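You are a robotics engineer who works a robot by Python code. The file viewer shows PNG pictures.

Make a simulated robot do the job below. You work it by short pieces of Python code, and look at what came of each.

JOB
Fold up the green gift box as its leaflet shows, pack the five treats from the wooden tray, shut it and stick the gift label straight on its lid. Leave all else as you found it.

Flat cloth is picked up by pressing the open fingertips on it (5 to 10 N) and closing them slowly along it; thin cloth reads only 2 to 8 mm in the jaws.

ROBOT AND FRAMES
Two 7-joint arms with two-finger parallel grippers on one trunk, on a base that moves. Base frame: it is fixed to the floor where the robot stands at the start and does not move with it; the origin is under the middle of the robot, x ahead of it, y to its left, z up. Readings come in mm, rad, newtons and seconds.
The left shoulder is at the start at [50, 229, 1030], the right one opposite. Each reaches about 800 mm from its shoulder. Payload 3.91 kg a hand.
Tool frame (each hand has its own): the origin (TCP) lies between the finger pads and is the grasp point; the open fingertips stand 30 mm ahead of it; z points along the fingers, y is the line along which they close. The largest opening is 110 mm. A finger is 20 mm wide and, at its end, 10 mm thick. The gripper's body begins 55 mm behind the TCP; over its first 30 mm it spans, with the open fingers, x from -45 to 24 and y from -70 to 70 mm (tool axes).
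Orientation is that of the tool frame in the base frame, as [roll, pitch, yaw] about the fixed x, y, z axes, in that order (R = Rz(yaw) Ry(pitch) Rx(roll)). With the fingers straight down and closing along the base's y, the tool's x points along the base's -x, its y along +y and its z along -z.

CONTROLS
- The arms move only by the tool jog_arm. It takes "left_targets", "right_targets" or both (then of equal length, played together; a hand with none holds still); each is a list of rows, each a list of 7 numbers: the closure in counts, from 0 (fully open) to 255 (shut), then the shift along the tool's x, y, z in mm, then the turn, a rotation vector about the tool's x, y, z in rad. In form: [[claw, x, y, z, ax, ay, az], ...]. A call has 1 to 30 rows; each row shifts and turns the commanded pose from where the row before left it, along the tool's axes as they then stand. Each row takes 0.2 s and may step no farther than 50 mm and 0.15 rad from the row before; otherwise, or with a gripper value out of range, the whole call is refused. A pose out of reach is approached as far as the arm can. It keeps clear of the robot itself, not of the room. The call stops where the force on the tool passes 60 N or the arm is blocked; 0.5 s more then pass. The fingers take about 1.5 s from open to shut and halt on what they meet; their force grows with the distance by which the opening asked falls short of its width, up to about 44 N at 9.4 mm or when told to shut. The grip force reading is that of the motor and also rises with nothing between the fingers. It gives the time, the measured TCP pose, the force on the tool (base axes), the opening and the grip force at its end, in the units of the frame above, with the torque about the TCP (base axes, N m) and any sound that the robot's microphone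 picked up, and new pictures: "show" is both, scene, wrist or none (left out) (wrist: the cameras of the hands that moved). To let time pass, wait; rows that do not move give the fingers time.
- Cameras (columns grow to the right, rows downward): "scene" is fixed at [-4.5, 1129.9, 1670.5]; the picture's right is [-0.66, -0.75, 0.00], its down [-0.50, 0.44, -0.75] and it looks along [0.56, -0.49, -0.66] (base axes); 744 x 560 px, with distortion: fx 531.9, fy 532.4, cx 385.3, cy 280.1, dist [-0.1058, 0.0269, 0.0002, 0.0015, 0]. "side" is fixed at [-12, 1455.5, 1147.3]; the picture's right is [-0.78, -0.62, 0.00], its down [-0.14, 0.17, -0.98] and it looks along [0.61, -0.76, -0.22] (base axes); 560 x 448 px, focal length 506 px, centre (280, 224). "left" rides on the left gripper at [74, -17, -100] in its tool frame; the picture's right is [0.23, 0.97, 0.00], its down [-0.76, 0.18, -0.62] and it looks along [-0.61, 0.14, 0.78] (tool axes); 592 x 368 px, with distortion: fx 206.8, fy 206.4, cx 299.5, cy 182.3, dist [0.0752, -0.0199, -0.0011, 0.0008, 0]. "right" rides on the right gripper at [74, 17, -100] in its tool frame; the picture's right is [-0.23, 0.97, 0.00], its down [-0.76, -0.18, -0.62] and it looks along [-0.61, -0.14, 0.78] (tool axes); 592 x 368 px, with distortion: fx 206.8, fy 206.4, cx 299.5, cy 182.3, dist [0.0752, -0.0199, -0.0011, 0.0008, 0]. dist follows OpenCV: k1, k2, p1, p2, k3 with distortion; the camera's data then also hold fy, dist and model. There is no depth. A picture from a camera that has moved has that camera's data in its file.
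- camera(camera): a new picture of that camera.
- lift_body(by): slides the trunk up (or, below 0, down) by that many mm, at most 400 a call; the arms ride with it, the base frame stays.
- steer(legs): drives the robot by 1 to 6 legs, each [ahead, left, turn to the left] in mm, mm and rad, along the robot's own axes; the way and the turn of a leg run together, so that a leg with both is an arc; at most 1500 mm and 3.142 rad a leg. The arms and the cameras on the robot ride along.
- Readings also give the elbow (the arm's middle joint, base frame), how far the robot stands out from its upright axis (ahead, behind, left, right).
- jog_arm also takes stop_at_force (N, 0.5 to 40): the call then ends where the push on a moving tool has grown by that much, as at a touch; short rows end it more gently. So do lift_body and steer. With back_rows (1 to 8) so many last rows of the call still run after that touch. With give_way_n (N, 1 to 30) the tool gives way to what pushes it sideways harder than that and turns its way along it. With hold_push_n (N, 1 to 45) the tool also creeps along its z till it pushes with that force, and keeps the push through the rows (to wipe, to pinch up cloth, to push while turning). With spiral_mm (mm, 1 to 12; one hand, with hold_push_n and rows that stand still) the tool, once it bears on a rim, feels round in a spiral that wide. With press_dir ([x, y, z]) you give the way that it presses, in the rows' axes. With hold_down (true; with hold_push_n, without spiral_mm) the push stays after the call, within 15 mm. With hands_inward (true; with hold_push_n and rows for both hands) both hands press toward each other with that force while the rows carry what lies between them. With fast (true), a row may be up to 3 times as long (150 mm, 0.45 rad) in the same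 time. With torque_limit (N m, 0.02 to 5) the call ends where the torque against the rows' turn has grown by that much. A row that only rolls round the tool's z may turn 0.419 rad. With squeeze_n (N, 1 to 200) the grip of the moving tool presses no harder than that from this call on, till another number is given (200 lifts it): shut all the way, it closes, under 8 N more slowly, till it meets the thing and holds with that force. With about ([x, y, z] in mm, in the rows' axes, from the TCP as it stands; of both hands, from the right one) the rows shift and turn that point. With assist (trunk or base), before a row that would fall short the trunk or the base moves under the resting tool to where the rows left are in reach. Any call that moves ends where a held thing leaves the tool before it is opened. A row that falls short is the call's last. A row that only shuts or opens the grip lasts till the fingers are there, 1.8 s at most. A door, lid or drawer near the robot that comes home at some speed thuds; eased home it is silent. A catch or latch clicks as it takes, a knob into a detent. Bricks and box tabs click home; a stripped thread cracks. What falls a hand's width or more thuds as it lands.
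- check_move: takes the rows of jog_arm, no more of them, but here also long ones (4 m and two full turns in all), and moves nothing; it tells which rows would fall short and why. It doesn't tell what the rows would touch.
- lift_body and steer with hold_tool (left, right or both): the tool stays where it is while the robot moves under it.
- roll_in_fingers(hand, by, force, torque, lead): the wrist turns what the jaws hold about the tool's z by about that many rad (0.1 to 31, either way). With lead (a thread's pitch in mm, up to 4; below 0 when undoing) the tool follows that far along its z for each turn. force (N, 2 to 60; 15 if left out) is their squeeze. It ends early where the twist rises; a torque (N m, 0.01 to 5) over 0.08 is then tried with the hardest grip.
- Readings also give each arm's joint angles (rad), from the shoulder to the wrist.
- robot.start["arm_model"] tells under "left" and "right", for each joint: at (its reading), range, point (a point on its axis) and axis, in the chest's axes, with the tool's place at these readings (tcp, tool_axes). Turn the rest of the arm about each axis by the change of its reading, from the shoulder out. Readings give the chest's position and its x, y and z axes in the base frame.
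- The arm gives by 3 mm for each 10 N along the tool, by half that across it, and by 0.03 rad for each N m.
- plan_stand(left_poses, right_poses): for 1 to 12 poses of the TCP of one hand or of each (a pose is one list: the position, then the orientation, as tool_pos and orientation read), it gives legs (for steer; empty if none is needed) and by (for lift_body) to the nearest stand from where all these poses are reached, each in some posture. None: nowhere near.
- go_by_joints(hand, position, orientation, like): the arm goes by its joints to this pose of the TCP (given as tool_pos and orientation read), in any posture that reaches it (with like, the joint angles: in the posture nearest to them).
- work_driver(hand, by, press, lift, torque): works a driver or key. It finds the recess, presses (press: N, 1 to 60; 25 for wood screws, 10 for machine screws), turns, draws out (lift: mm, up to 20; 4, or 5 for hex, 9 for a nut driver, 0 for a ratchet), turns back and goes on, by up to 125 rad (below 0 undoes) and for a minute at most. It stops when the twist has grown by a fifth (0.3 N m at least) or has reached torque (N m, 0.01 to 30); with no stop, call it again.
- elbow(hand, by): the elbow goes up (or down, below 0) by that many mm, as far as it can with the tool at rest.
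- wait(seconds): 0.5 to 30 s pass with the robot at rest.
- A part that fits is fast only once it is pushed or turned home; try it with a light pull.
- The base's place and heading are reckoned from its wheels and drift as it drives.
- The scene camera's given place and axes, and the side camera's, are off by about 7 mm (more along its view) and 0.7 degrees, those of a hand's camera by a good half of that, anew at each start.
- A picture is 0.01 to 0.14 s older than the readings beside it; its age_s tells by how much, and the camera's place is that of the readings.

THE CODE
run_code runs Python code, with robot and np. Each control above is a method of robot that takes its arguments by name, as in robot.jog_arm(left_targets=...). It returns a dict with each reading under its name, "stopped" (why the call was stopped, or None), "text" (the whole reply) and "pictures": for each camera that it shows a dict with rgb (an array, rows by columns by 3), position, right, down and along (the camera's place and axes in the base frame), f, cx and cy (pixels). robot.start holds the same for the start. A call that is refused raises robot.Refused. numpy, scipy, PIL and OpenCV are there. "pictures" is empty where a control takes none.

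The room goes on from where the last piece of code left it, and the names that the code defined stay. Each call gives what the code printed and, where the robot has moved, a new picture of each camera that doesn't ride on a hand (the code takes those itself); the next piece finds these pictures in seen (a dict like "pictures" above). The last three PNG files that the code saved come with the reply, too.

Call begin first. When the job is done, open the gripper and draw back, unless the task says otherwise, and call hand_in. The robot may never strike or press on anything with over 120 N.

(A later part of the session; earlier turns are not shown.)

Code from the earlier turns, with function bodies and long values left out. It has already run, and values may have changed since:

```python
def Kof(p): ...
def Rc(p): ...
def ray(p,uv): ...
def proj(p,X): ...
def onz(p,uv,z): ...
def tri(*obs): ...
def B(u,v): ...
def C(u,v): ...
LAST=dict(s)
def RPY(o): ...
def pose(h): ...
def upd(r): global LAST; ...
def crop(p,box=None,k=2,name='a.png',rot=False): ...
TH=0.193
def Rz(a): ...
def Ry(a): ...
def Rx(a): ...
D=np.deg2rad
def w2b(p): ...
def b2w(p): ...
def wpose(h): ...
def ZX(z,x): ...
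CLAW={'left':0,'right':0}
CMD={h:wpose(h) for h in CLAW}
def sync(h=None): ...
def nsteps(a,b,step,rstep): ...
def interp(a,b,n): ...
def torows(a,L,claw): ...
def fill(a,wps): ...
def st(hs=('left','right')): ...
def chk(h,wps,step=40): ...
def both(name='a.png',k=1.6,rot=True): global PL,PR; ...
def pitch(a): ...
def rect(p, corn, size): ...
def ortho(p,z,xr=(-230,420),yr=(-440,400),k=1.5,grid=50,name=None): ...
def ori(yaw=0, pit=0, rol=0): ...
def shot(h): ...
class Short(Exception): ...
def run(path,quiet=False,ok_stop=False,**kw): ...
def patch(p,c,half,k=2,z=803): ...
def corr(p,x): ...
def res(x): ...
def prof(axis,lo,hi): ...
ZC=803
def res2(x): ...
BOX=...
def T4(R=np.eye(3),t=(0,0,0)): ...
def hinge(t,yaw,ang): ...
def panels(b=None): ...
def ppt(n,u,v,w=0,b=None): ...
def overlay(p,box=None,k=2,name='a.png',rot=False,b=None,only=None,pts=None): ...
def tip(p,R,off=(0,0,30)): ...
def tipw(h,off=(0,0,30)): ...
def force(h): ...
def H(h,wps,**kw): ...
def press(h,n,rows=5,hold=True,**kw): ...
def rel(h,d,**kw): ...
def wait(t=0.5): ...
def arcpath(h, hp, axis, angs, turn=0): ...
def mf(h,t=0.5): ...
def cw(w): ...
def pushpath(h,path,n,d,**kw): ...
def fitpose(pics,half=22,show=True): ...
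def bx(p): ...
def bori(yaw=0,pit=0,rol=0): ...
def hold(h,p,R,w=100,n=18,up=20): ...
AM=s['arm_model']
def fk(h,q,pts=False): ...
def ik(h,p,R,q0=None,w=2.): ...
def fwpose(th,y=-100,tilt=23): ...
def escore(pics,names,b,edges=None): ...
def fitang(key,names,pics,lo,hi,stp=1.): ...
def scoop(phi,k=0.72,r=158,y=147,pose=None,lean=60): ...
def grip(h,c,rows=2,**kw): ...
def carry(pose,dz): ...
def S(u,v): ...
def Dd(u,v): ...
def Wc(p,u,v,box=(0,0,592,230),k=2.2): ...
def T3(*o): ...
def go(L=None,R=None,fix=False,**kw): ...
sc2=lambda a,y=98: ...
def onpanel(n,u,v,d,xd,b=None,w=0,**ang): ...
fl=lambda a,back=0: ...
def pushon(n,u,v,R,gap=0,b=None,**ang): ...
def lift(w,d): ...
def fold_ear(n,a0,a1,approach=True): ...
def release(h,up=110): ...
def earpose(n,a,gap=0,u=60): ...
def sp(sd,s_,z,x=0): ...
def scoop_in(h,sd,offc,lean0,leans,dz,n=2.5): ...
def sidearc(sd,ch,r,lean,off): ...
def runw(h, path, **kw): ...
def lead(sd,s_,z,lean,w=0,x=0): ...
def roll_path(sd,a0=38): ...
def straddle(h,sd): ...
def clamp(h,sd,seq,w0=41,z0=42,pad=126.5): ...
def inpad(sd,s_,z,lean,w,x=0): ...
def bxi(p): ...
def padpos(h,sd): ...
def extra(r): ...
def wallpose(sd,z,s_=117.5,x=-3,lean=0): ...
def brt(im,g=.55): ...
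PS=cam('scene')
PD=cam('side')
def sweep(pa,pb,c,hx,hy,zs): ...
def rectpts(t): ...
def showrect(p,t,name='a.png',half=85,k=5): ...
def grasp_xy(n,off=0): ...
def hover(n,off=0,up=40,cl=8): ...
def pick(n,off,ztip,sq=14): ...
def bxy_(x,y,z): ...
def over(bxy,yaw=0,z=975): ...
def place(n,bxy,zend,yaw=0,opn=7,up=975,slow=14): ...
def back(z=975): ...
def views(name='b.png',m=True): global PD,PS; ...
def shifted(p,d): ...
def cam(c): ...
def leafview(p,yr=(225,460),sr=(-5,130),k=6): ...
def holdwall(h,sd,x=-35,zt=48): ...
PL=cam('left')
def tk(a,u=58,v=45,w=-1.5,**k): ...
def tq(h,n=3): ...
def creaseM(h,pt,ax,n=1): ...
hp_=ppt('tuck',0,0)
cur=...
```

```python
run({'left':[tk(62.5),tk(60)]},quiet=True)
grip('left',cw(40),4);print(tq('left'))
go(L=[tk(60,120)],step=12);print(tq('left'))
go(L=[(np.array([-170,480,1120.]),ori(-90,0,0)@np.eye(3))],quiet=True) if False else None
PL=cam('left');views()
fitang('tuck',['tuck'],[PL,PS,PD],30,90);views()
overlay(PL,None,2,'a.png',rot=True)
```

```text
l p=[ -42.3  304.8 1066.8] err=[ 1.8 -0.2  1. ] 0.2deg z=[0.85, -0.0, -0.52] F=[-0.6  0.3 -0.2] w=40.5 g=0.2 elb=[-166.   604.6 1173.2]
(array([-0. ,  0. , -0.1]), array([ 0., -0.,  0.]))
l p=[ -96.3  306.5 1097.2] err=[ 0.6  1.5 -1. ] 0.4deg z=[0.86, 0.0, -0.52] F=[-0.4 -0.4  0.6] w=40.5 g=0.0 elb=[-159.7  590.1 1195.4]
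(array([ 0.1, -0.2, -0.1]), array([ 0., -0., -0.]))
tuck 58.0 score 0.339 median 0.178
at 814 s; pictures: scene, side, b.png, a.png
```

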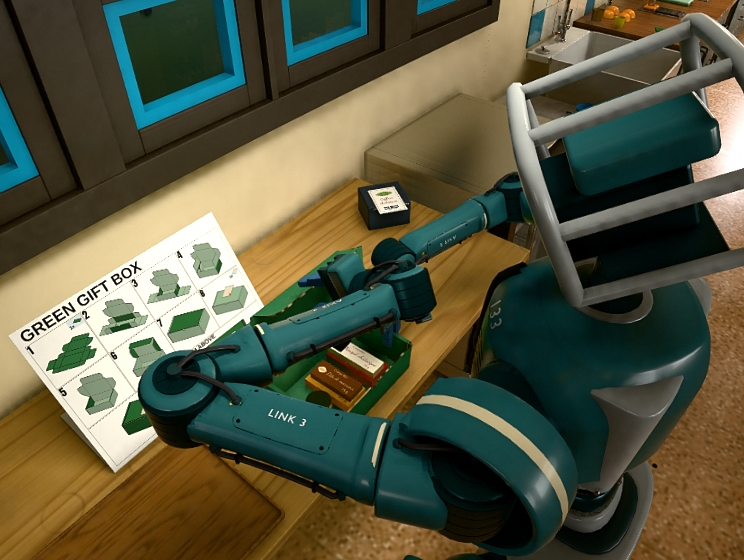

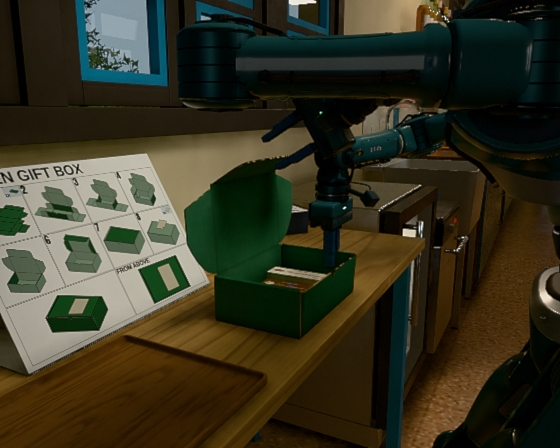

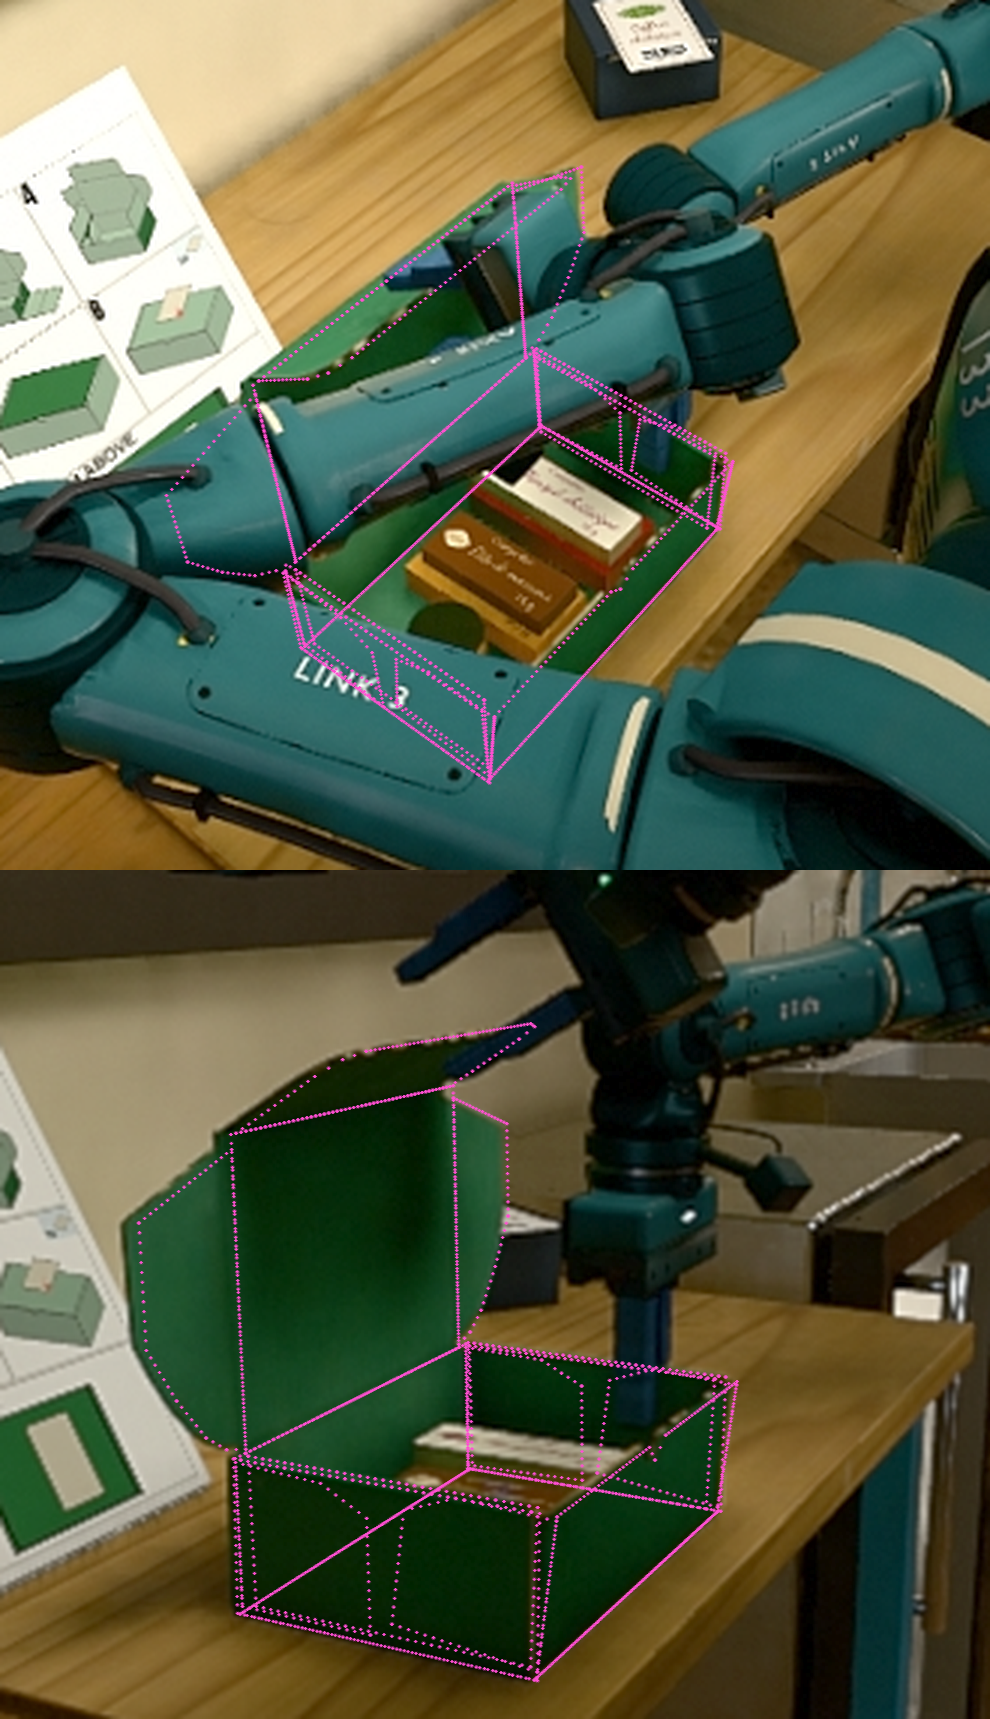

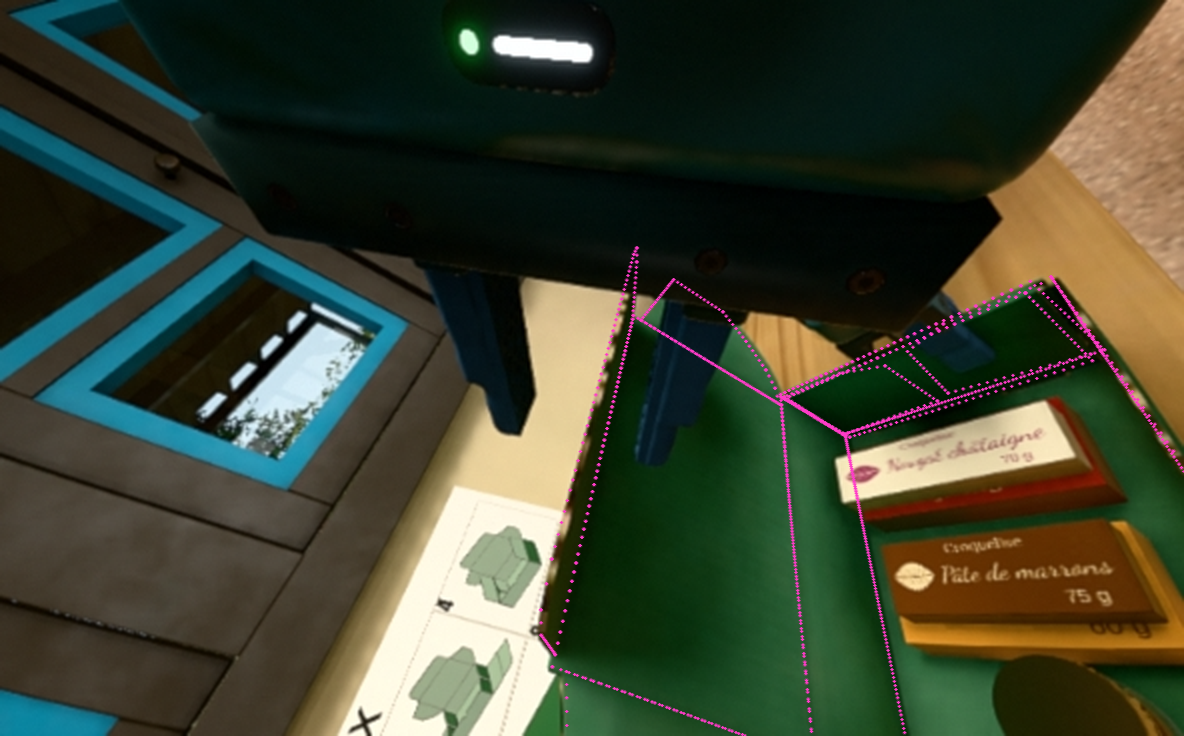

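```python
BOX['lid']=-1.5;BOX['tuck']=59;BOX['dL']=0
def dp(sd,a,lid=None,back=0,u=45,v=115,beta=45,camtop=1):
    n='dL' if sd>0 else 'dR';c,s=np.cos(D(beta)),np.sin(D(beta))
    k={n:a}
    if lid is not None: k['lid']=lid
    return onpanel(n,u+back*c,-sd*(v+back*s),(-c,sd*s,0),(-s*camtop,-sd*c*camtop,0),w=-1.5,**k)
print(np.round(AM['left']['range'],2).tolist());print(np.round(AM['right']['range'],2).tolist())
print(LAST['left_joint angles'],LAST['right_joint angles'])
def trace(h,poses,q0):
    q=np.array(q0);out=[]
    for P in poses:
        q,e=ik(h,*P,q0=q,w=1.);q,e=ik(h,*P,q0=q,w=.3);out.append((q,e))
    return out
for h,sd in(('left',1),('right',-1)):
  for ct in(1,-1):
    poses=[dp(sd,0,back=70,camtop=ct),dp(sd,0,camtop=ct),dp(sd,30,camtop=ct),dp(sd,60,camtop=ct),dp(sd,95,camtop=ct),dp(sd,95,25,camtop=ct),dp(sd,95,46,camtop=ct),dp(sd,90,46,back=65,camtop=ct)]
    for j7 in(-2,0,2):
        q0=np.array(LAST[h+'_joint angles']);q0[6]=j7
        o=trace(h,poses,q0);print(h,ct,j7,'err',[round(e) for q,e in o],'j5',[round(q[4],1) for q,e in o],'j6',[round(q[5],1) for q,e in o],'j7',[round(q[6],1) for q,e in o])
```

```text
[[-1.15, 2.97], [-0.4, 2.57], [-2.57, 2.57], [0.03, 2.51], [-2.86, 2.86], [-2.01, 2.01], [-3.0, 3.0]]
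[[-1.15, 2.97], [-0.4, 2.57], [-2.57, 2.57], [0.03, 2.51], [-2.86, 2.86], [-2.01, 2.01], [-3.0, 3.0]]
[1.576, 0.421, -1.564, 2.375, 0.59, -1.911, 0.211] [1.18, 0.625, -1.52, 1.927, -1.934, 1.515, -1.85]
left 1 -2 err [177, 143, 36, 0, 0, 0, 0, 0] j5 [np.float64(1.2), np.float64(1.2), np.float64(1.5), np.float64(0.8), np.float64(0.8), np.float64(0.1), np.float64(-0.7), np.float64(-1.0)] j6 [np.float64(-0.1), np.float64(-0.0), np.float64(-0.2), np.float64(-0.7), np.float64(-1.3), np.float64(-1.8), np.float64(-2.0), np.float64(-2.0)] j7 [np.float64(-3.0), np.float64(-3.0), np.float64(-3.0), np.float64(-2.0), np.float64(-1.2), np.float64(-0.8), np.float64(-1.2), np.float64(-1.4)]
left 1 0 err [0, 0, 0, 0, 0, 0, 73, 108] j5 [np.float64(-0.5), np.float64(-0.5), np.float64(-0.7), np.float64(-2.3), np.float64(-2.4), np.float64(-2.8), np.float64(-2.8), np.float64(-2.8)] j6 [np.float64(1.1), np.float64(0.9), np.float64(0.3), np.float64(0.8), np.float64(1.4), np.float64(1.7), np.float64(2.0), np.float64(2.0)] j7 [np.float64(-1.4), np.float64(-1.4), np.float64(-0.7), np.float64(1.1), np.float64(1.8), np.float64(2.7), np.float64(2.7), np.float64(2.7)]
left 1 2 err [0, 0, 0, 0, 57, 45, 18, 0] j5 [np.float64(1.9), np.float64(1.8), np.float64(1.4), np.float64(0.4), np.float64(-0.4), np.float64(-0.2), np.float64(-0.2), np.float64(-0.2)] j6 [np.float64(-1.5), np.float64(-1.4), np.float64(-1.1), np.float64(-1.8), np.float64(-1.7), np.float64(-0.8), np.float64(-0.0), np.float64(0.1)] j7 [np.float64(2.1), np.float64(2.2), np.float64(2.9), np.float64(3.0), np.float64(3.0), np.float64(3.0), np.float64(3.0), np.float64(2.9)]
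left -1 -2 err [0, 0, 0, 0, 0, 0, 0, 0] j5 [np.float64(2.0), np.float64(1.9), np.float64(1.5), np.float64(0.8), np.float64(0.3), np.float64(-0.4), np.float64(-1.0), np.float64(-1.2)] j6 [np.float64(-1.5), np.float64(-1.3), np.float64(-1.0), np.float64(-1.2), np.float64(-1.8), np.float64(-1.7), np.float64(-1.6), np.float64(-1.7)] j7 [np.float64(-1.0), np.float64(-1.0), np.float64(-0.3), np.float64(0.6), np.float64(1.2), np.float64(1.4), np.float64(1.7), np.float64(1.6)]
left -1 0 err [0, 0, 0, 0, 0, 0, 0, 0] j5 [np.float64(1.8), np.float64(1.8), np.float64(1.4), np.float64(0.8), np.float64(0.2), np.float64(-0.5), np.float64(-1.1), np.float64(-1.2)] j6 [np.float64(-1.6), np.float64(-1.4), np.float64(-1.2), np.float64(-1.4), np.float64(-1.9), np.float64(-1.6), np.float64(-1.5), np.float64(-1.6)] j7 [np.float64(-1.0), np.float64(-1.0), np.float64(-0.3), np.float64(0.5), np.float64(1.0), np.float64(1.3), np.float64(1.6), np.float64(1.6)]
left -1 2 err [0, 0, 0, 0, 0, 0, 0, 0] j5 [np.float64(1.9), np.float64(1.8), np.float64(1.5), np.float64(0.8), np.float64(0.3), np.float64(-0.4), np.float64(-1.0), np.float64(-1.2)] j6 [np.float64(-1.5), np.float64(-1.4), np.float64(-1.1), np.float64(-1.3), np.float64(-1.9), np.float64(-1.7), np.float64(-1.6), np.float64(-1.7)] j7 [np.float64(-1.0), np.float64(-1.0), np.float64(-0.3), np.float64(0.6), np.float64(1.1), np.float64(1.4), np.float64(1.7), np.float64(1.6)]
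right 1 -2 err [0, 0, 0, 0, 0, 0, 68, 103] j5 [np.float64(-1.1), np.float64(-1.2), np.float64(-1.6), np.float64(-2.3), np.float64(-2.7), np.float64(-2.8), np.float64(-2.8), np.float64(-2.8)] j6 [np.float64(1.4), np.float64(1.3), np.float64(0.9), np.float64(1.2), np.float64(1.8), np.float64(1.7), np.float64(2.0), np.float64(2.0)] j7 [np.float64(-1.1), np.float64(-1.0), np.float64(-0.3), np.float64(0.7), np.float64(1.3), np.float64(2.6), np.float64(2.7), np.float64(2.7)]
right 1 0 err [0, 0, 0, 0, 0, 0, 68, 103] j5 [np.float64(-1.2), np.float64(-1.3), np.float64(-1.7), np.float64(-2.3), np.float64(-2.8), np.float64(-2.8), np.float64(-2.8), np.float64(-2.8)] j6 [np.float64(1.5), np.float64(1.4), np.float64(1.1), np.float64(1.3), np.float64(1.8), np.float64(1.7), np.float64(2.0), np.float64(2.0)] j7 [np.float64(-1.0), np.float64(-1.0), np.float64(-0.3), np.float64(0.5), np.float64(1.2), np.float64(2.6), np.float64(2.7), np.float64(2.7)]
right 1 2 err [0, 0, 0, 0, 0, 0, 68, 103] j5 [np.float64(-1.3), np.float64(-1.4), np.float64(-1.8), np.float64(-2.4), np.float64(-2.8), np.float64(-2.8), np.float64(-2.8), np.float64(-2.8)] j6 [np.float64(1.6), np.float64(1.4), np.float64(1.2), np.float64(1.3), np.float64(1.8), np.float64(1.7), np.float64(2.0), np.float64(2.0)] j7 [np.float64(-1.0), np.float64(-1.0), np.float64(-0.3), np.float64(0.5), np.float64(1.2), np.float64(2.6), np.float64(2.7), np.float64(2.7)]
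right -1 -2 err [176, 85, 53, 0, 0, 0, 68, 103] j5 [np.float64(-2.0), np.float64(-2.8), np.float64(-2.8), np.float64(-2.5), np.float64(-2.2), np.float64(-2.8), np.float64(-2.8), np.float64(-2.8)] j6 [np.float64(0.1), np.float64(-0.8), np.float64(-0.1), np.float64(0.5), np.float64(1.1), np.float64(1.7), np.float64(2.0), np.float64(2.0)] j7 [np.float64(-3.0), np.float64(-2.0), np.float64(-1.8), np.float64(-1.6), np.float64(-1.0), np.float64(-0.5), np.float64(-0.4), np.float64(-0.4)]
right -1 0 err [0, 0, 0, 93, 0, 0, 0, 0] j5 [np.float64(-1.0), np.float64(-1.1), np.float64(-1.5), np.float64(-0.9), np.float64(0.9), np.float64(0.4), np.float64(-0.7), np.float64(-1.0)] j6 [np.float64(1.3), np.float64(1.2), np.float64(0.8), np.float64(0.2), np.float64(-0.9), np.float64(-1.7), np.float64(-2.0), np.float64(-2.0)] j7 [np.float64(2.0), np.float64(2.1), np.float64(2.9), np.float64(3.0), np.float64(2.3), np.float64(2.7), np.float64(2.0), np.float64(1.8)]
right -1 2 err [0, 0, 0, 0, 151, 94, 0, 0] j5 [np.float64(-1.2), np.float64(-1.2), np.float64(-1.6), np.float64(-2.8), np.float64(-2.8), np.float64(-2.8), np.float64(-1.6), np.float64(-1.8)] j6 [np.float64(1.4), np.float64(1.3), np.float64(1.0), np.float64(1.8), np.float64(1.6), np.float64(0.6), np.float64(-0.1), np.float64(-0.3)] j7 [np.float64(2.1), np.float64(2.1), np.float64(2.9), np.float64(3.0), np.float64(3.0), np.float64(2.6), np.float64(1.2), np.float64(1.5)]
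at 814 s; pictures: none, as the robot has not moved
```

```python
def margin(h,q):
    rg=np.array(AM[h]['range']);return float(np.minimum(q-rg[:,0],rg[:,1]-q).min())
def seq(sd,ct,beta):
    k=dict(camtop=ct,beta=beta)
    return [dp(sd,0,back=70,**k)]+[dp(sd,a,**k) for a in(0,20,40,60,80,95)]+[dp(sd,95,l,**k) for l in(15,30,46)]+[dp(sd,90,46,back=65,**k)]
Q0={'left':[[1.2,.6,-1.5,1.8,1.9,-1.5,2.1],[1.2,.6,-1.5,1.8,-1.1,1.3,-1.]],'right':[[1.2,.6,-1.5,1.8,-1.1,1.3,-1.]]}
for dx,dz in((80,0),(140,0),(80,-120),(140,-120),(80,80),(140,80)):
  for h,sd in(('left',1),('right',-1)):
    for q0 in Q0[h]:
        o=trace(h,[(p+[dx,0,-dz],R) for p,R in seq(sd,1,45)],q0)
        print(dx,dz,h,'err',max(round(e) for q,e in o),'j5',[round(float(q[4]),1) for q,e in o][::2],'j6',[round(float(q[5]),1) for q,e in o][::2],'j7',[round(float(q[6]),1) for q,e in o][::2],'j4',round(float(o[-1][0][3]),1))
```

```text
80 0 left err 182 j5 [2.1, 1.9, 2.3, 2.8, 2.5, 1.9] j6 [-1.5, -1.0, -0.2, 0.7, 1.1, 0.9] j7 [1.9, 2.4, 3.0, 2.6, 0.8, 1.4] j4 2.1
80 0 left err 76 j5 [-1.0, -1.2, -2.1, -2.5, -2.8, -2.8] j6 [1.5, 1.0, 0.9, 1.5, 1.6, 2.0] j7 [-1.3, -0.8, 0.6, 1.4, 2.6, 2.7] j4 2.2
80 0 right err 72 j5 [-1.0, -1.2, -2.1, -2.5, -2.8, -2.8] j6 [1.5, 1.0, 0.9, 1.5, 1.6, 2.0] j7 [-1.3, -0.8, 0.6, 1.3, 2.6, 2.7] j4 2.1
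140 0 left err 238 j5 [2.0, 2.5, 2.8, 2.7, 2.8, 2.3] j6 [-1.7, -1.4, -1.1, -0.9, 1.3, 1.4] j7 [1.5, 1.7, 2.5, 3.0, 1.5, 1.7] j4 2.0
140 0 left err 198 j5 [-1.1, -1.2, -1.7, -1.8, -2.8, -2.8] j6 [1.7, 1.4, 1.1, 1.1, 1.4, 1.9] j7 [-1.6, -1.4, -0.6, 0.6, 2.5, 2.6] j4 2.0
140 0 right err 147 j5 [-1.1, -0.6, -0.2, -1.0, -2.8, -2.8] j6 [1.7, 1.4, 1.0, 1.0, 1.4, 1.9] j7 [-1.6, -1.4, -0.6, 0.6, 2.5, 2.6] j4 2.0
80 -120 left err 211 j5 [2.1, 1.9, 2.5, 2.7, 2.7, 2.3] j6 [-1.7, -1.2, -0.4, -0.3, 1.4, 1.0] j7 [2.0, 2.5, 3.0, 3.0, 0.5, 0.8] j4 2.4
80 -120 left err 27 j5 [-1.0, -1.1, -1.8, -2.2, -2.8, -2.8] j6 [1.6, 1.2, 1.1, 1.5, 1.6, 2.0] j7 [-1.2, -0.6, 0.6, 1.4, 2.2, 2.7] j4 2.4
80 -120 right err 21 j5 [-1.0, -1.1, -1.8, -2.1, -2.8, -2.8] j6 [1.7, 1.2, 1.1, 1.5, 1.6, 2.0] j7 [-1.2, -0.7, 0.6, 1.4, 2.1, 2.7] j4 2.4
140 -120 left err 248 j5 [1.9, 2.4, 2.8, 2.7, 2.8, 2.4] j6 [-1.8, -1.6, -1.3, -1.2, 1.4, 1.1] j7 [1.7, 1.9, 2.6, 3.0, 0.7, 0.9] j4 2.3
140 -120 left err 204 j5 [-1.1, -1.3, -1.7, -1.8, -2.8, -2.8] j6 [1.8, 1.6, 1.3, 1.3, 1.4, 1.8] j7 [-1.5, -1.2, -0.5, 0.5, 2.1, 2.6] j4 2.3
140 -120 right err 198 j5 [-1.1, -0.7, -0.2, -0.9, -2.8, -2.8] j6 [1.8, 1.6, 1.3, 1.3, 1.4, 1.8] j7 [-1.5, -1.2, -0.5, 0.5, 2.1, 2.6] j4 2.3
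80 80 left err 157 j5 [2.1, 1.9, 2.3, 2.8, 2.4, 1.8] j6 [-1.4, -0.9, -0.0, 0.7, 1.0, 1.1] j7 [1.7, 2.2, 3.0, 2.6, 1.2, 1.7] j4 1.9
80 80 left err 105 j5 [-1.0, -1.2, -2.3, -2.8, -2.8, -2.8] j6 [1.4, 0.9, 0.8, 1.4, 1.6, 2.0] j7 [-1.4, -0.9, 0.6, 1.3, 2.6, 2.6] j4 1.9
80 80 right err 103 j5 [-1.0, -1.2, -2.3, -2.8, -2.8, -2.8] j6 [1.4, 0.9, 0.8, 1.4, 1.6, 2.0] j7 [-1.4, -0.9, 0.6, 1.3, 2.6, 2.6] j4 1.9
140 80 left err 177 j5 [2.0, 2.4, 2.8, 2.7, 2.8, 2.7] j6 [-1.6, -1.3, -0.9, -0.7, 0.9, 1.4] j7 [1.4, 1.6, 2.4, 3.0, 2.4, 2.8] j4 0.1
140 80 left err 174 j5 [-1.0, -1.1, -1.7, -1.8, -2.8, -2.8] j6 [1.6, 1.3, 0.9, 0.9, 1.4, 1.9] j7 [-1.7, -1.5, -0.7, 0.7, 2.5, 2.6] j4 1.8
140 80 right err 168 j5 [-1.1, -0.7, -0.1, -1.2, -2.8, -2.8] j6 [1.6, 1.3, 0.9, 0.9, 1.4, 1.9] j7 [-1.7, -1.5, -0.8, 0.7, 2.5, 2.6] j4 1.8
at 814 s; pictures: none, as the robot has not moved
```

```python
KL=dict(u=48,v=100,beta=25,camtop=-1)
wps=[(np.array([-150,480,1090.]),ori(-90,0,40)@np.eye(3)) if False else lift(CMD['left'],[-30,120,0]),lift(dp(1,45,back=80,**KL),[0,30,0]),dp(1,0,back=80,**KL)]
chk('left',wps+[dp(1,0,**KL)]+[dp(1,a,**KL) for a in(20,40,60,80,98)])
for w in wps: print(w[0],np.round(w[1][:,2],2).tolist(),np.round(w[1][:,0],2).tolist())
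go(L=wps,cl=cw(30),fix=True);wait(.5)
PL=cam('left');views();overlay(PL,None,2,'a.png',rot=True,only=['dL','lid','tuck'])
```

```text
left left hand would fall short: row 1, 2 (row 1: joint 4 at its end (1 is at the shoulder); short by 75.0 mm and 0.0 rad; another posture of the arm reaches the last pose; with assist the robot looks for a place from which the rows are in reach)
[-127.   425.  1098.2] [0.85, 0.0, -0.52] [0.0, 1.0, 0.0]
[ -76.5  487.6 1018.3] [0.62, -0.64, -0.46] [-0.35, 0.3, -0.89]
[   9.   491.8 1013.8] [-0.02, -0.91, -0.42] [-0.05, 0.42, -0.91]
  >> left hand out of reach, approached as far as the arm can: row 2 (row 2: joint 4 at its end (1 is at the shoulder); short by 12.0 mm and 0.0 rad)
l p=[-105.7  352.9 1097.9] err=[0. 0. 0.] 0.0deg z=[0.86, -0.0, -0.52] F=[-0.4 -0.2  0.4] w=29.9 g=0.1 elb=[-184.3  643.8 1207.6]
Traceback (most recent call last):
  File "code114", line 5, in <module>
    go(L=wps,cl=cw(30),fix=True);wait(.5)
    ~~^^^^^^^^^^^^^^^^^^^^^^^^^^
  File "code40", line 8, in go
    r=_go(L=L,R=R,**kw)
  File "code12", line 38, in go
    return run(path,**kw)
  File "code12", line 21, in run
    st(list(path)); raise Short(r['stopped'] or 'reach')
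                    ^^^^^^^^^^^^^^^^^^^^^^^^^^^^^^^^^^^^
Short: reach
at 814 s; pictures: scene, side
```

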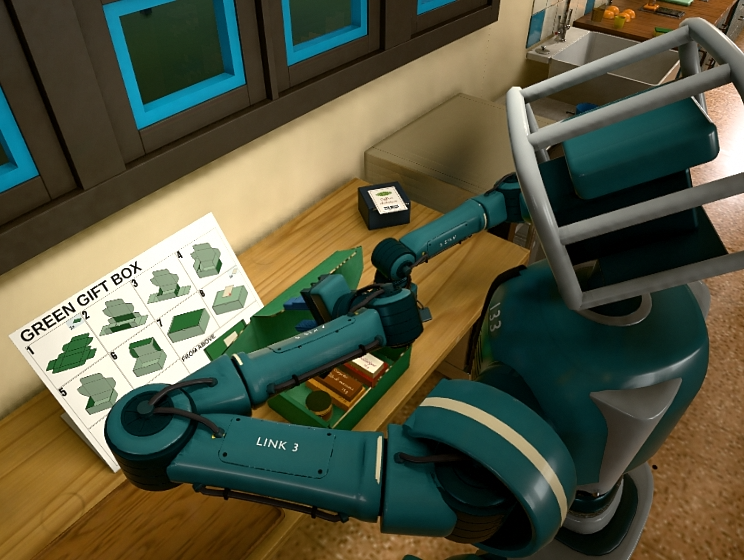

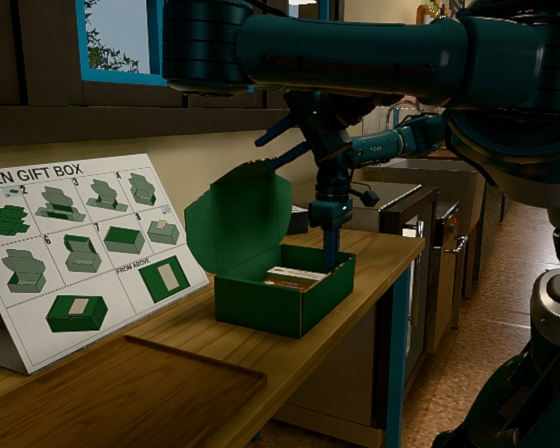

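```python
def safe_go(h,wps,**kw):
    r=robot.check_move(**{h+'_targets':torows(CMD[h],fill(CMD[h],wps),CLAW[h])})
    if 'every row is in reach' not in r['text']: raise Short(r['text'])
    return H(h,wps,**kw)
wps=[(np.array([-105,380,1135.]),Ry(-D(25))@ori(-90)),(np.array([-100,500,1100.]),ori(-90)),dp(1,0,back=90,**KL)]
safe_go('left',wps,cl=cw(30),fix=True);wait(.5)
chk('left',[dp(1,0,**KL)]+[dp(1,a,**KL) for a in(20,40,60,80,98)])
PL=cam('left');views();overlay(PL,None,2,'a.png',rot=True,only=['dL','lid','tuck'])
```

```text
l p=[   7.1  503.5 1018.4] err=[-2.2  2.7  0.4] 0.7deg z=[-0.01, -0.91, -0.42] F=[-0.2  0.2 -0.5] w=29.9 g=0.1 elb=[-284.4  736.2 1113.9]
l p=[  10.4  499.8 1016.7] err=[ 1.2 -1.  -1.3] 0.4deg z=[-0.03, -0.91, -0.42] F=[ 0.3  0.3 -0.2] w=29.9 g=0.1 elb=[-278.1  731.1 1112.3]
left every row is in reach
at 820 s; pictures: scene, side, b.png, a.png
```

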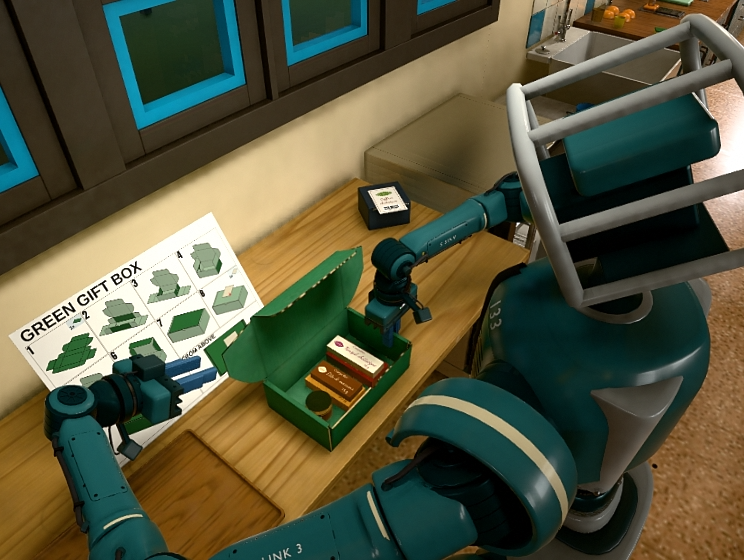

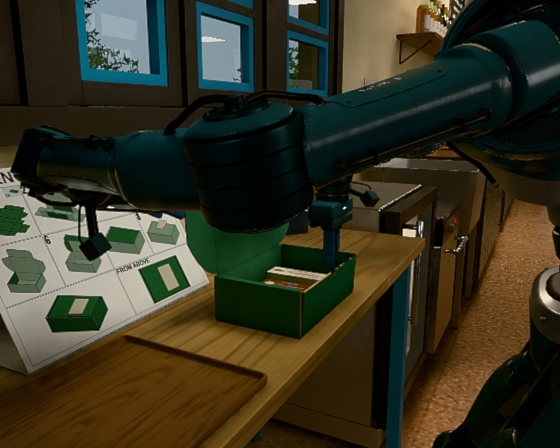

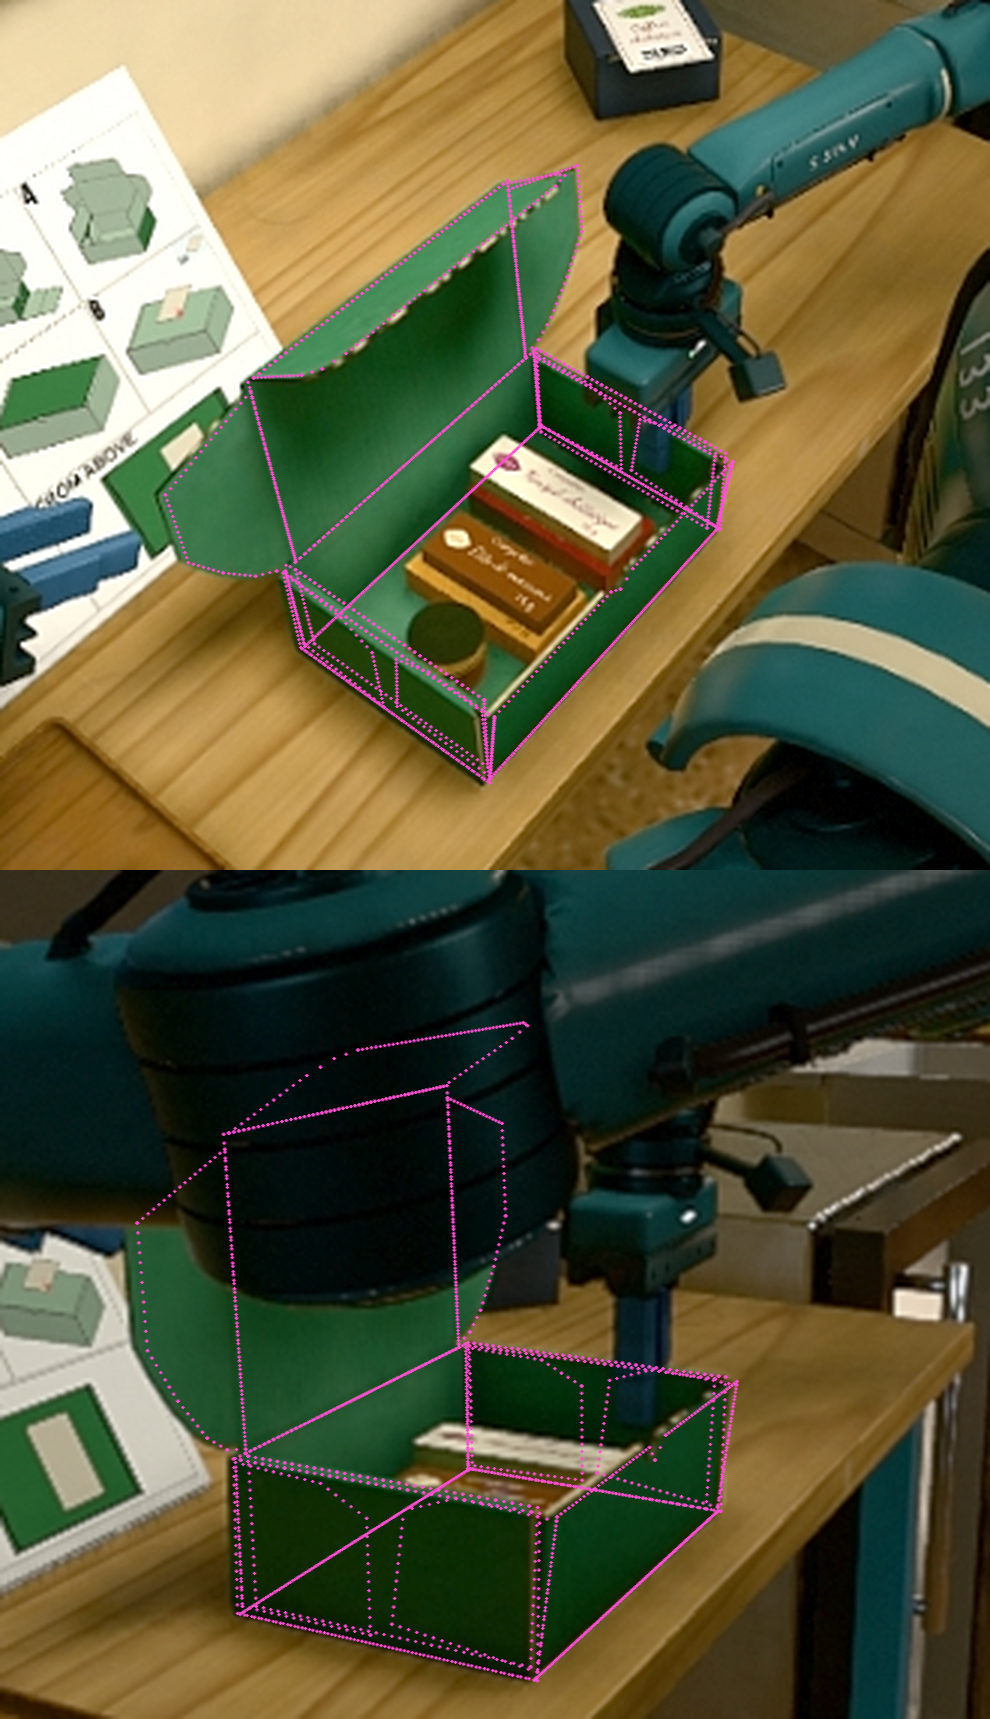

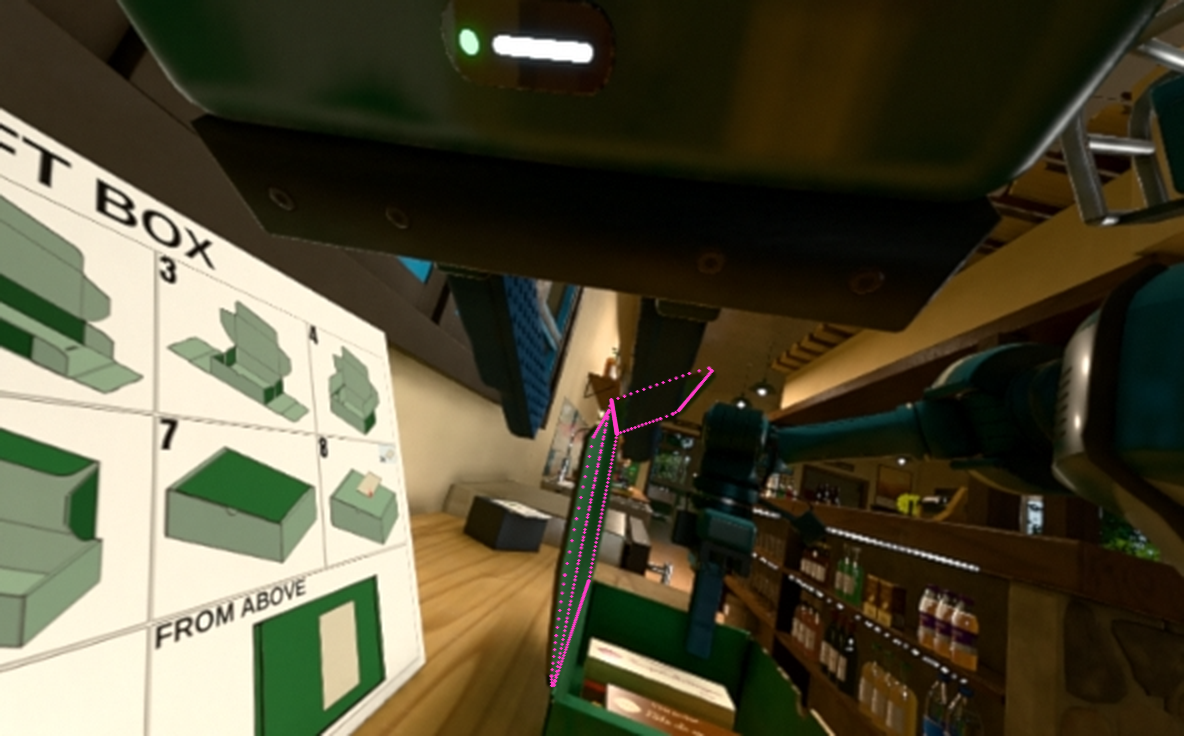

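```python
def fold_dust(h,sd,K,amax=100,arel=56):
    n='dL' if sd>0 else 'dR'
    H(h,[dp(sd,0,back=40,**K),dp(sd,0,**K)],step=15,fix=True,quiet=True)
    grip(h,255,5,squeeze_n=16)
    cur=0
    for a in (30,65,amax,arel):
        run({h:[dp(sd,x,**K) for x in np.linspace(cur,a,int(abs(a-cur)/3)+1)[1:]]},quiet=True);cur=a
        F,T=tq(h,1);print(a,F,np.round(T,2).tolist())
        if np.linalg.norm(F)>12: raise Short('force')
    grip(h,cw(34),4)
    H(h,[dp(sd,arel,back=70,**K)],step=14)
    p=cam(h);views();fitang(n,[n],[p,PS,PD],25,90);views();overlay(p,None,2,'a.png',rot=True,only=[n,'lid','tuck'])
fold_dust('left',1,KL)
```

```text
l p=[  5.5 418.6 980.3] err=[-1.8 -0.7  0.2] 0.1deg z=[-0.02, -0.91, -0.42] F=[-1.2  0.2 -0.1] w=2.7 g=14.9 elb=[-268.1  712.8 1086.3]
30 [-0.6  0.6  0.3] [-0.1, 0.03, -0.09]
65 [ 0.8  3.1 -0.6] [-0.01, -0.03, 0.04]
100 [ 1.5  3.8 -0.3] [0.03, -0.2, 0.03]
56 [ 0.6  1.4 -2.4] [0.01, -0.01, 0.07]
l p=[-33.6 396.  983.5] err=[-0.5 -3.3  1.3] 0.5deg z=[0.73, -0.51, -0.46] F=[-0.3  0.4  0.1] w=33.9 g=0.0 elb=[-327.8  752.9 1082.4]
l p=[ -84.9  434.7 1014.1] err=[-0.8 -0.1 -0.4] 0.5deg z=[0.73, -0.5, -0.47] F=[ 0.6 -0.5 -0.4] w=33.9 g=0.1 elb=[-381.9  784.6 1135.5]
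dL 56.0 score 0.349 median 0.196
at 841 s; pictures: scene, side, b.png, a.png
```

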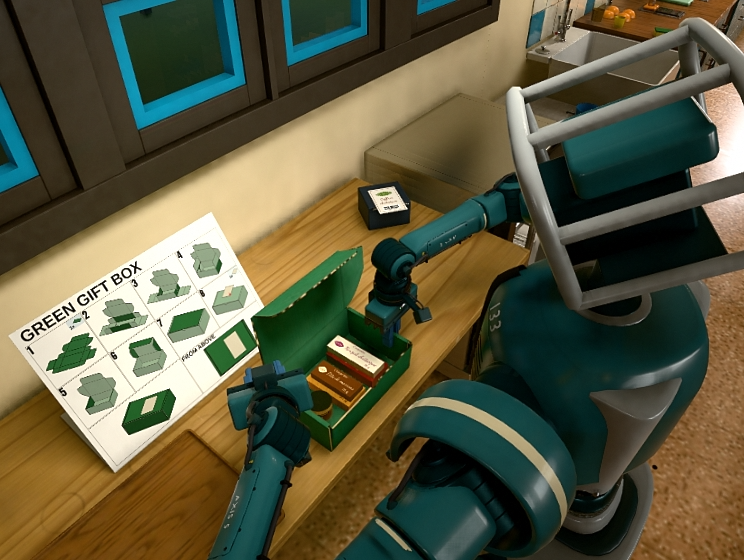

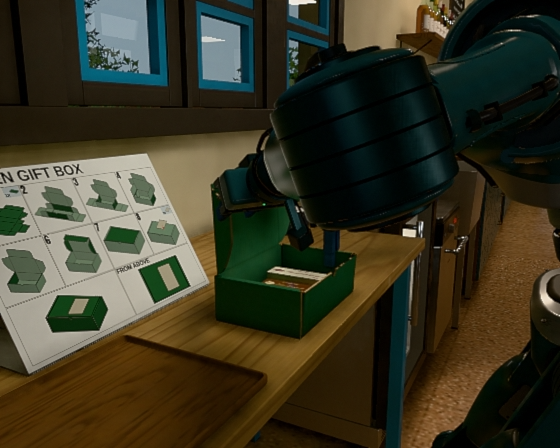

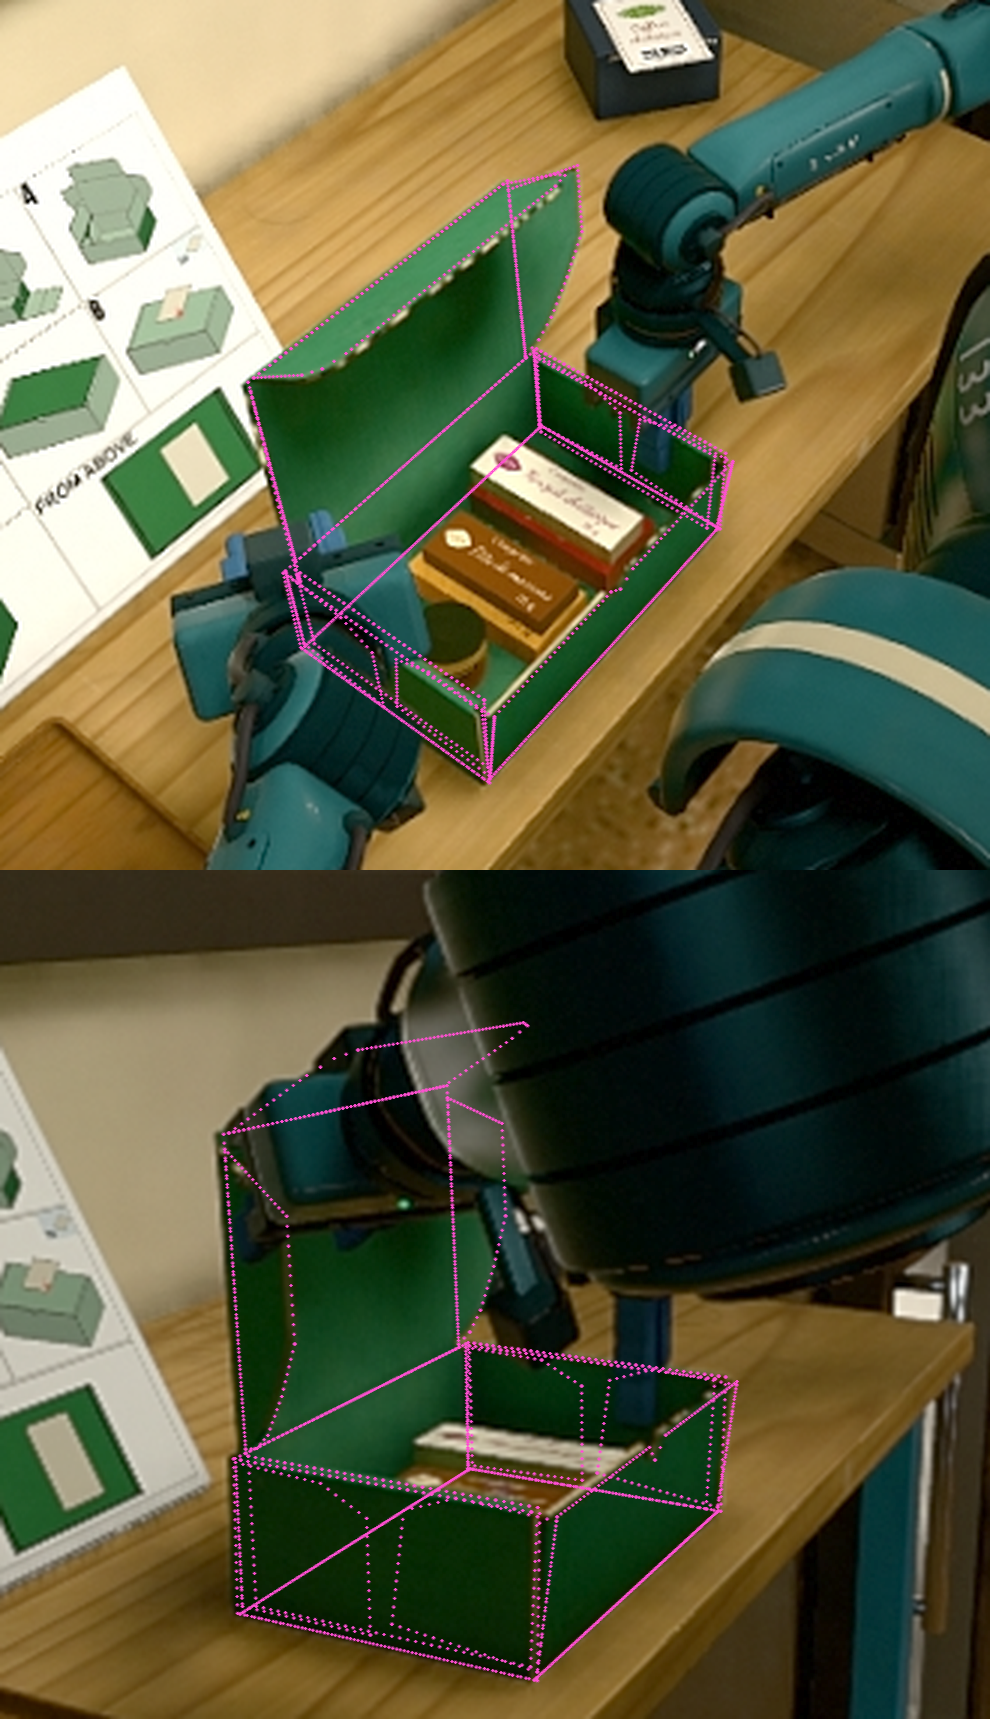

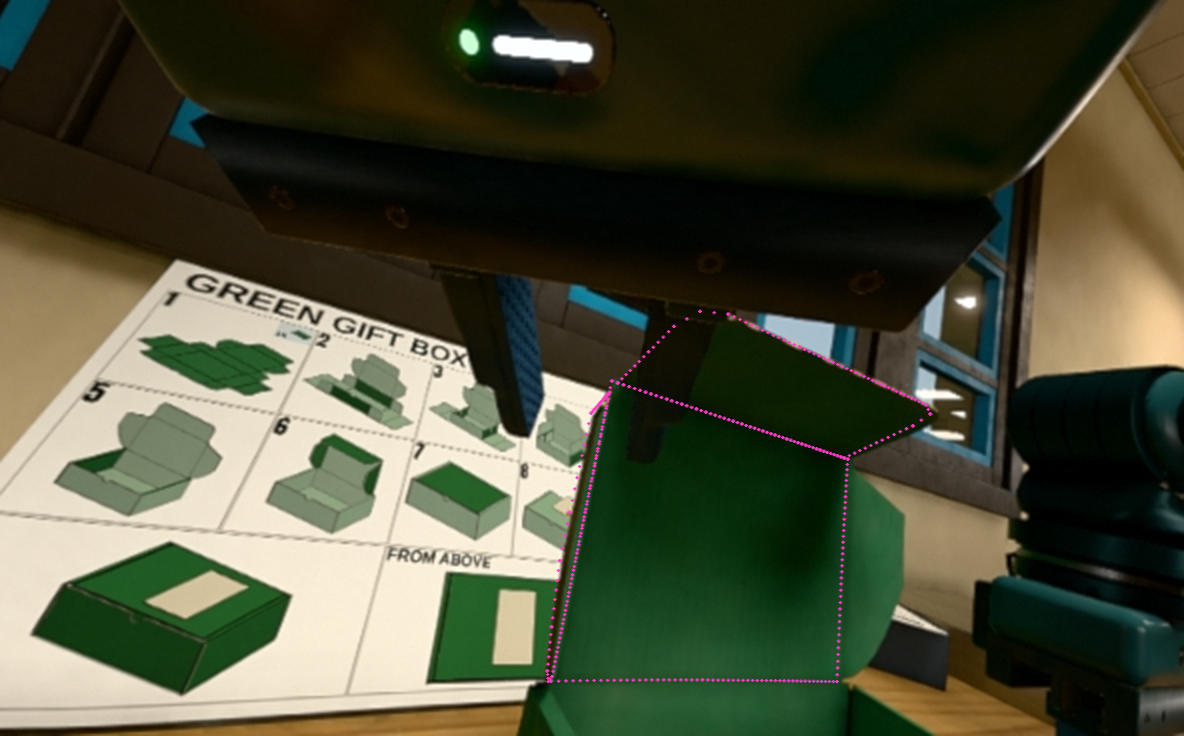

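```python
safe_go('left',[(np.array([-120,500,1030.]),ori(-20,15,-20))],quiet=True)
grip('right',cw(24),3)
p=CMD['right'][0]
go(R=[np.array([p[0],p[1],950.]),np.array([-130,60,1000.])],quiet=True)
KR=dict(u=48,v=100,beta=30,camtop=1)
safe_go('right',[(np.array([-90,0,1040.]),ori(-90)),dp(-1,0,back=90,**KR)],cr=cw(30),fix=True);wait(.5)
chk('right',[dp(-1,0,**KR)]+[dp(-1,a,**KR) for a in(20,40,60,80,100)])
PR=cam('right');views();overlay(PR,None,2,'a.png',rot=False,only=['dR','lid','tuck'])
```

```text
r p=[-116.7  142.1  880.6] err=[-1.7  1.6 -0.4] 0.2deg z=[0.0, -0.0, -1.0] F=[-0.5 -0.  -0.6] w=23.8 g=0.1 elb=[-218.9 -140.6 1092.4]
r p=[   9.1   19.6 1023.7] err=[-0.5 -3.2 -1.3] 0.2deg z=[-0.02, 0.87, -0.5] F=[ 0.  -0.5 -0.4] w=30.2 g=0.1 elb=[-280.7 -209.3 1104.1]
r p=[  10.    22.9 1024.6] err=[ 0.4  0.1 -0.4] 0.4deg z=[-0.03, 0.87, -0.49] F=[0.  0.2 1.1] w=30.2 g=0.0 elb=[-279.5 -210.5 1102.5]
right every row is in reach
at 851 s; pictures: scene, side, b.png, a.png
```

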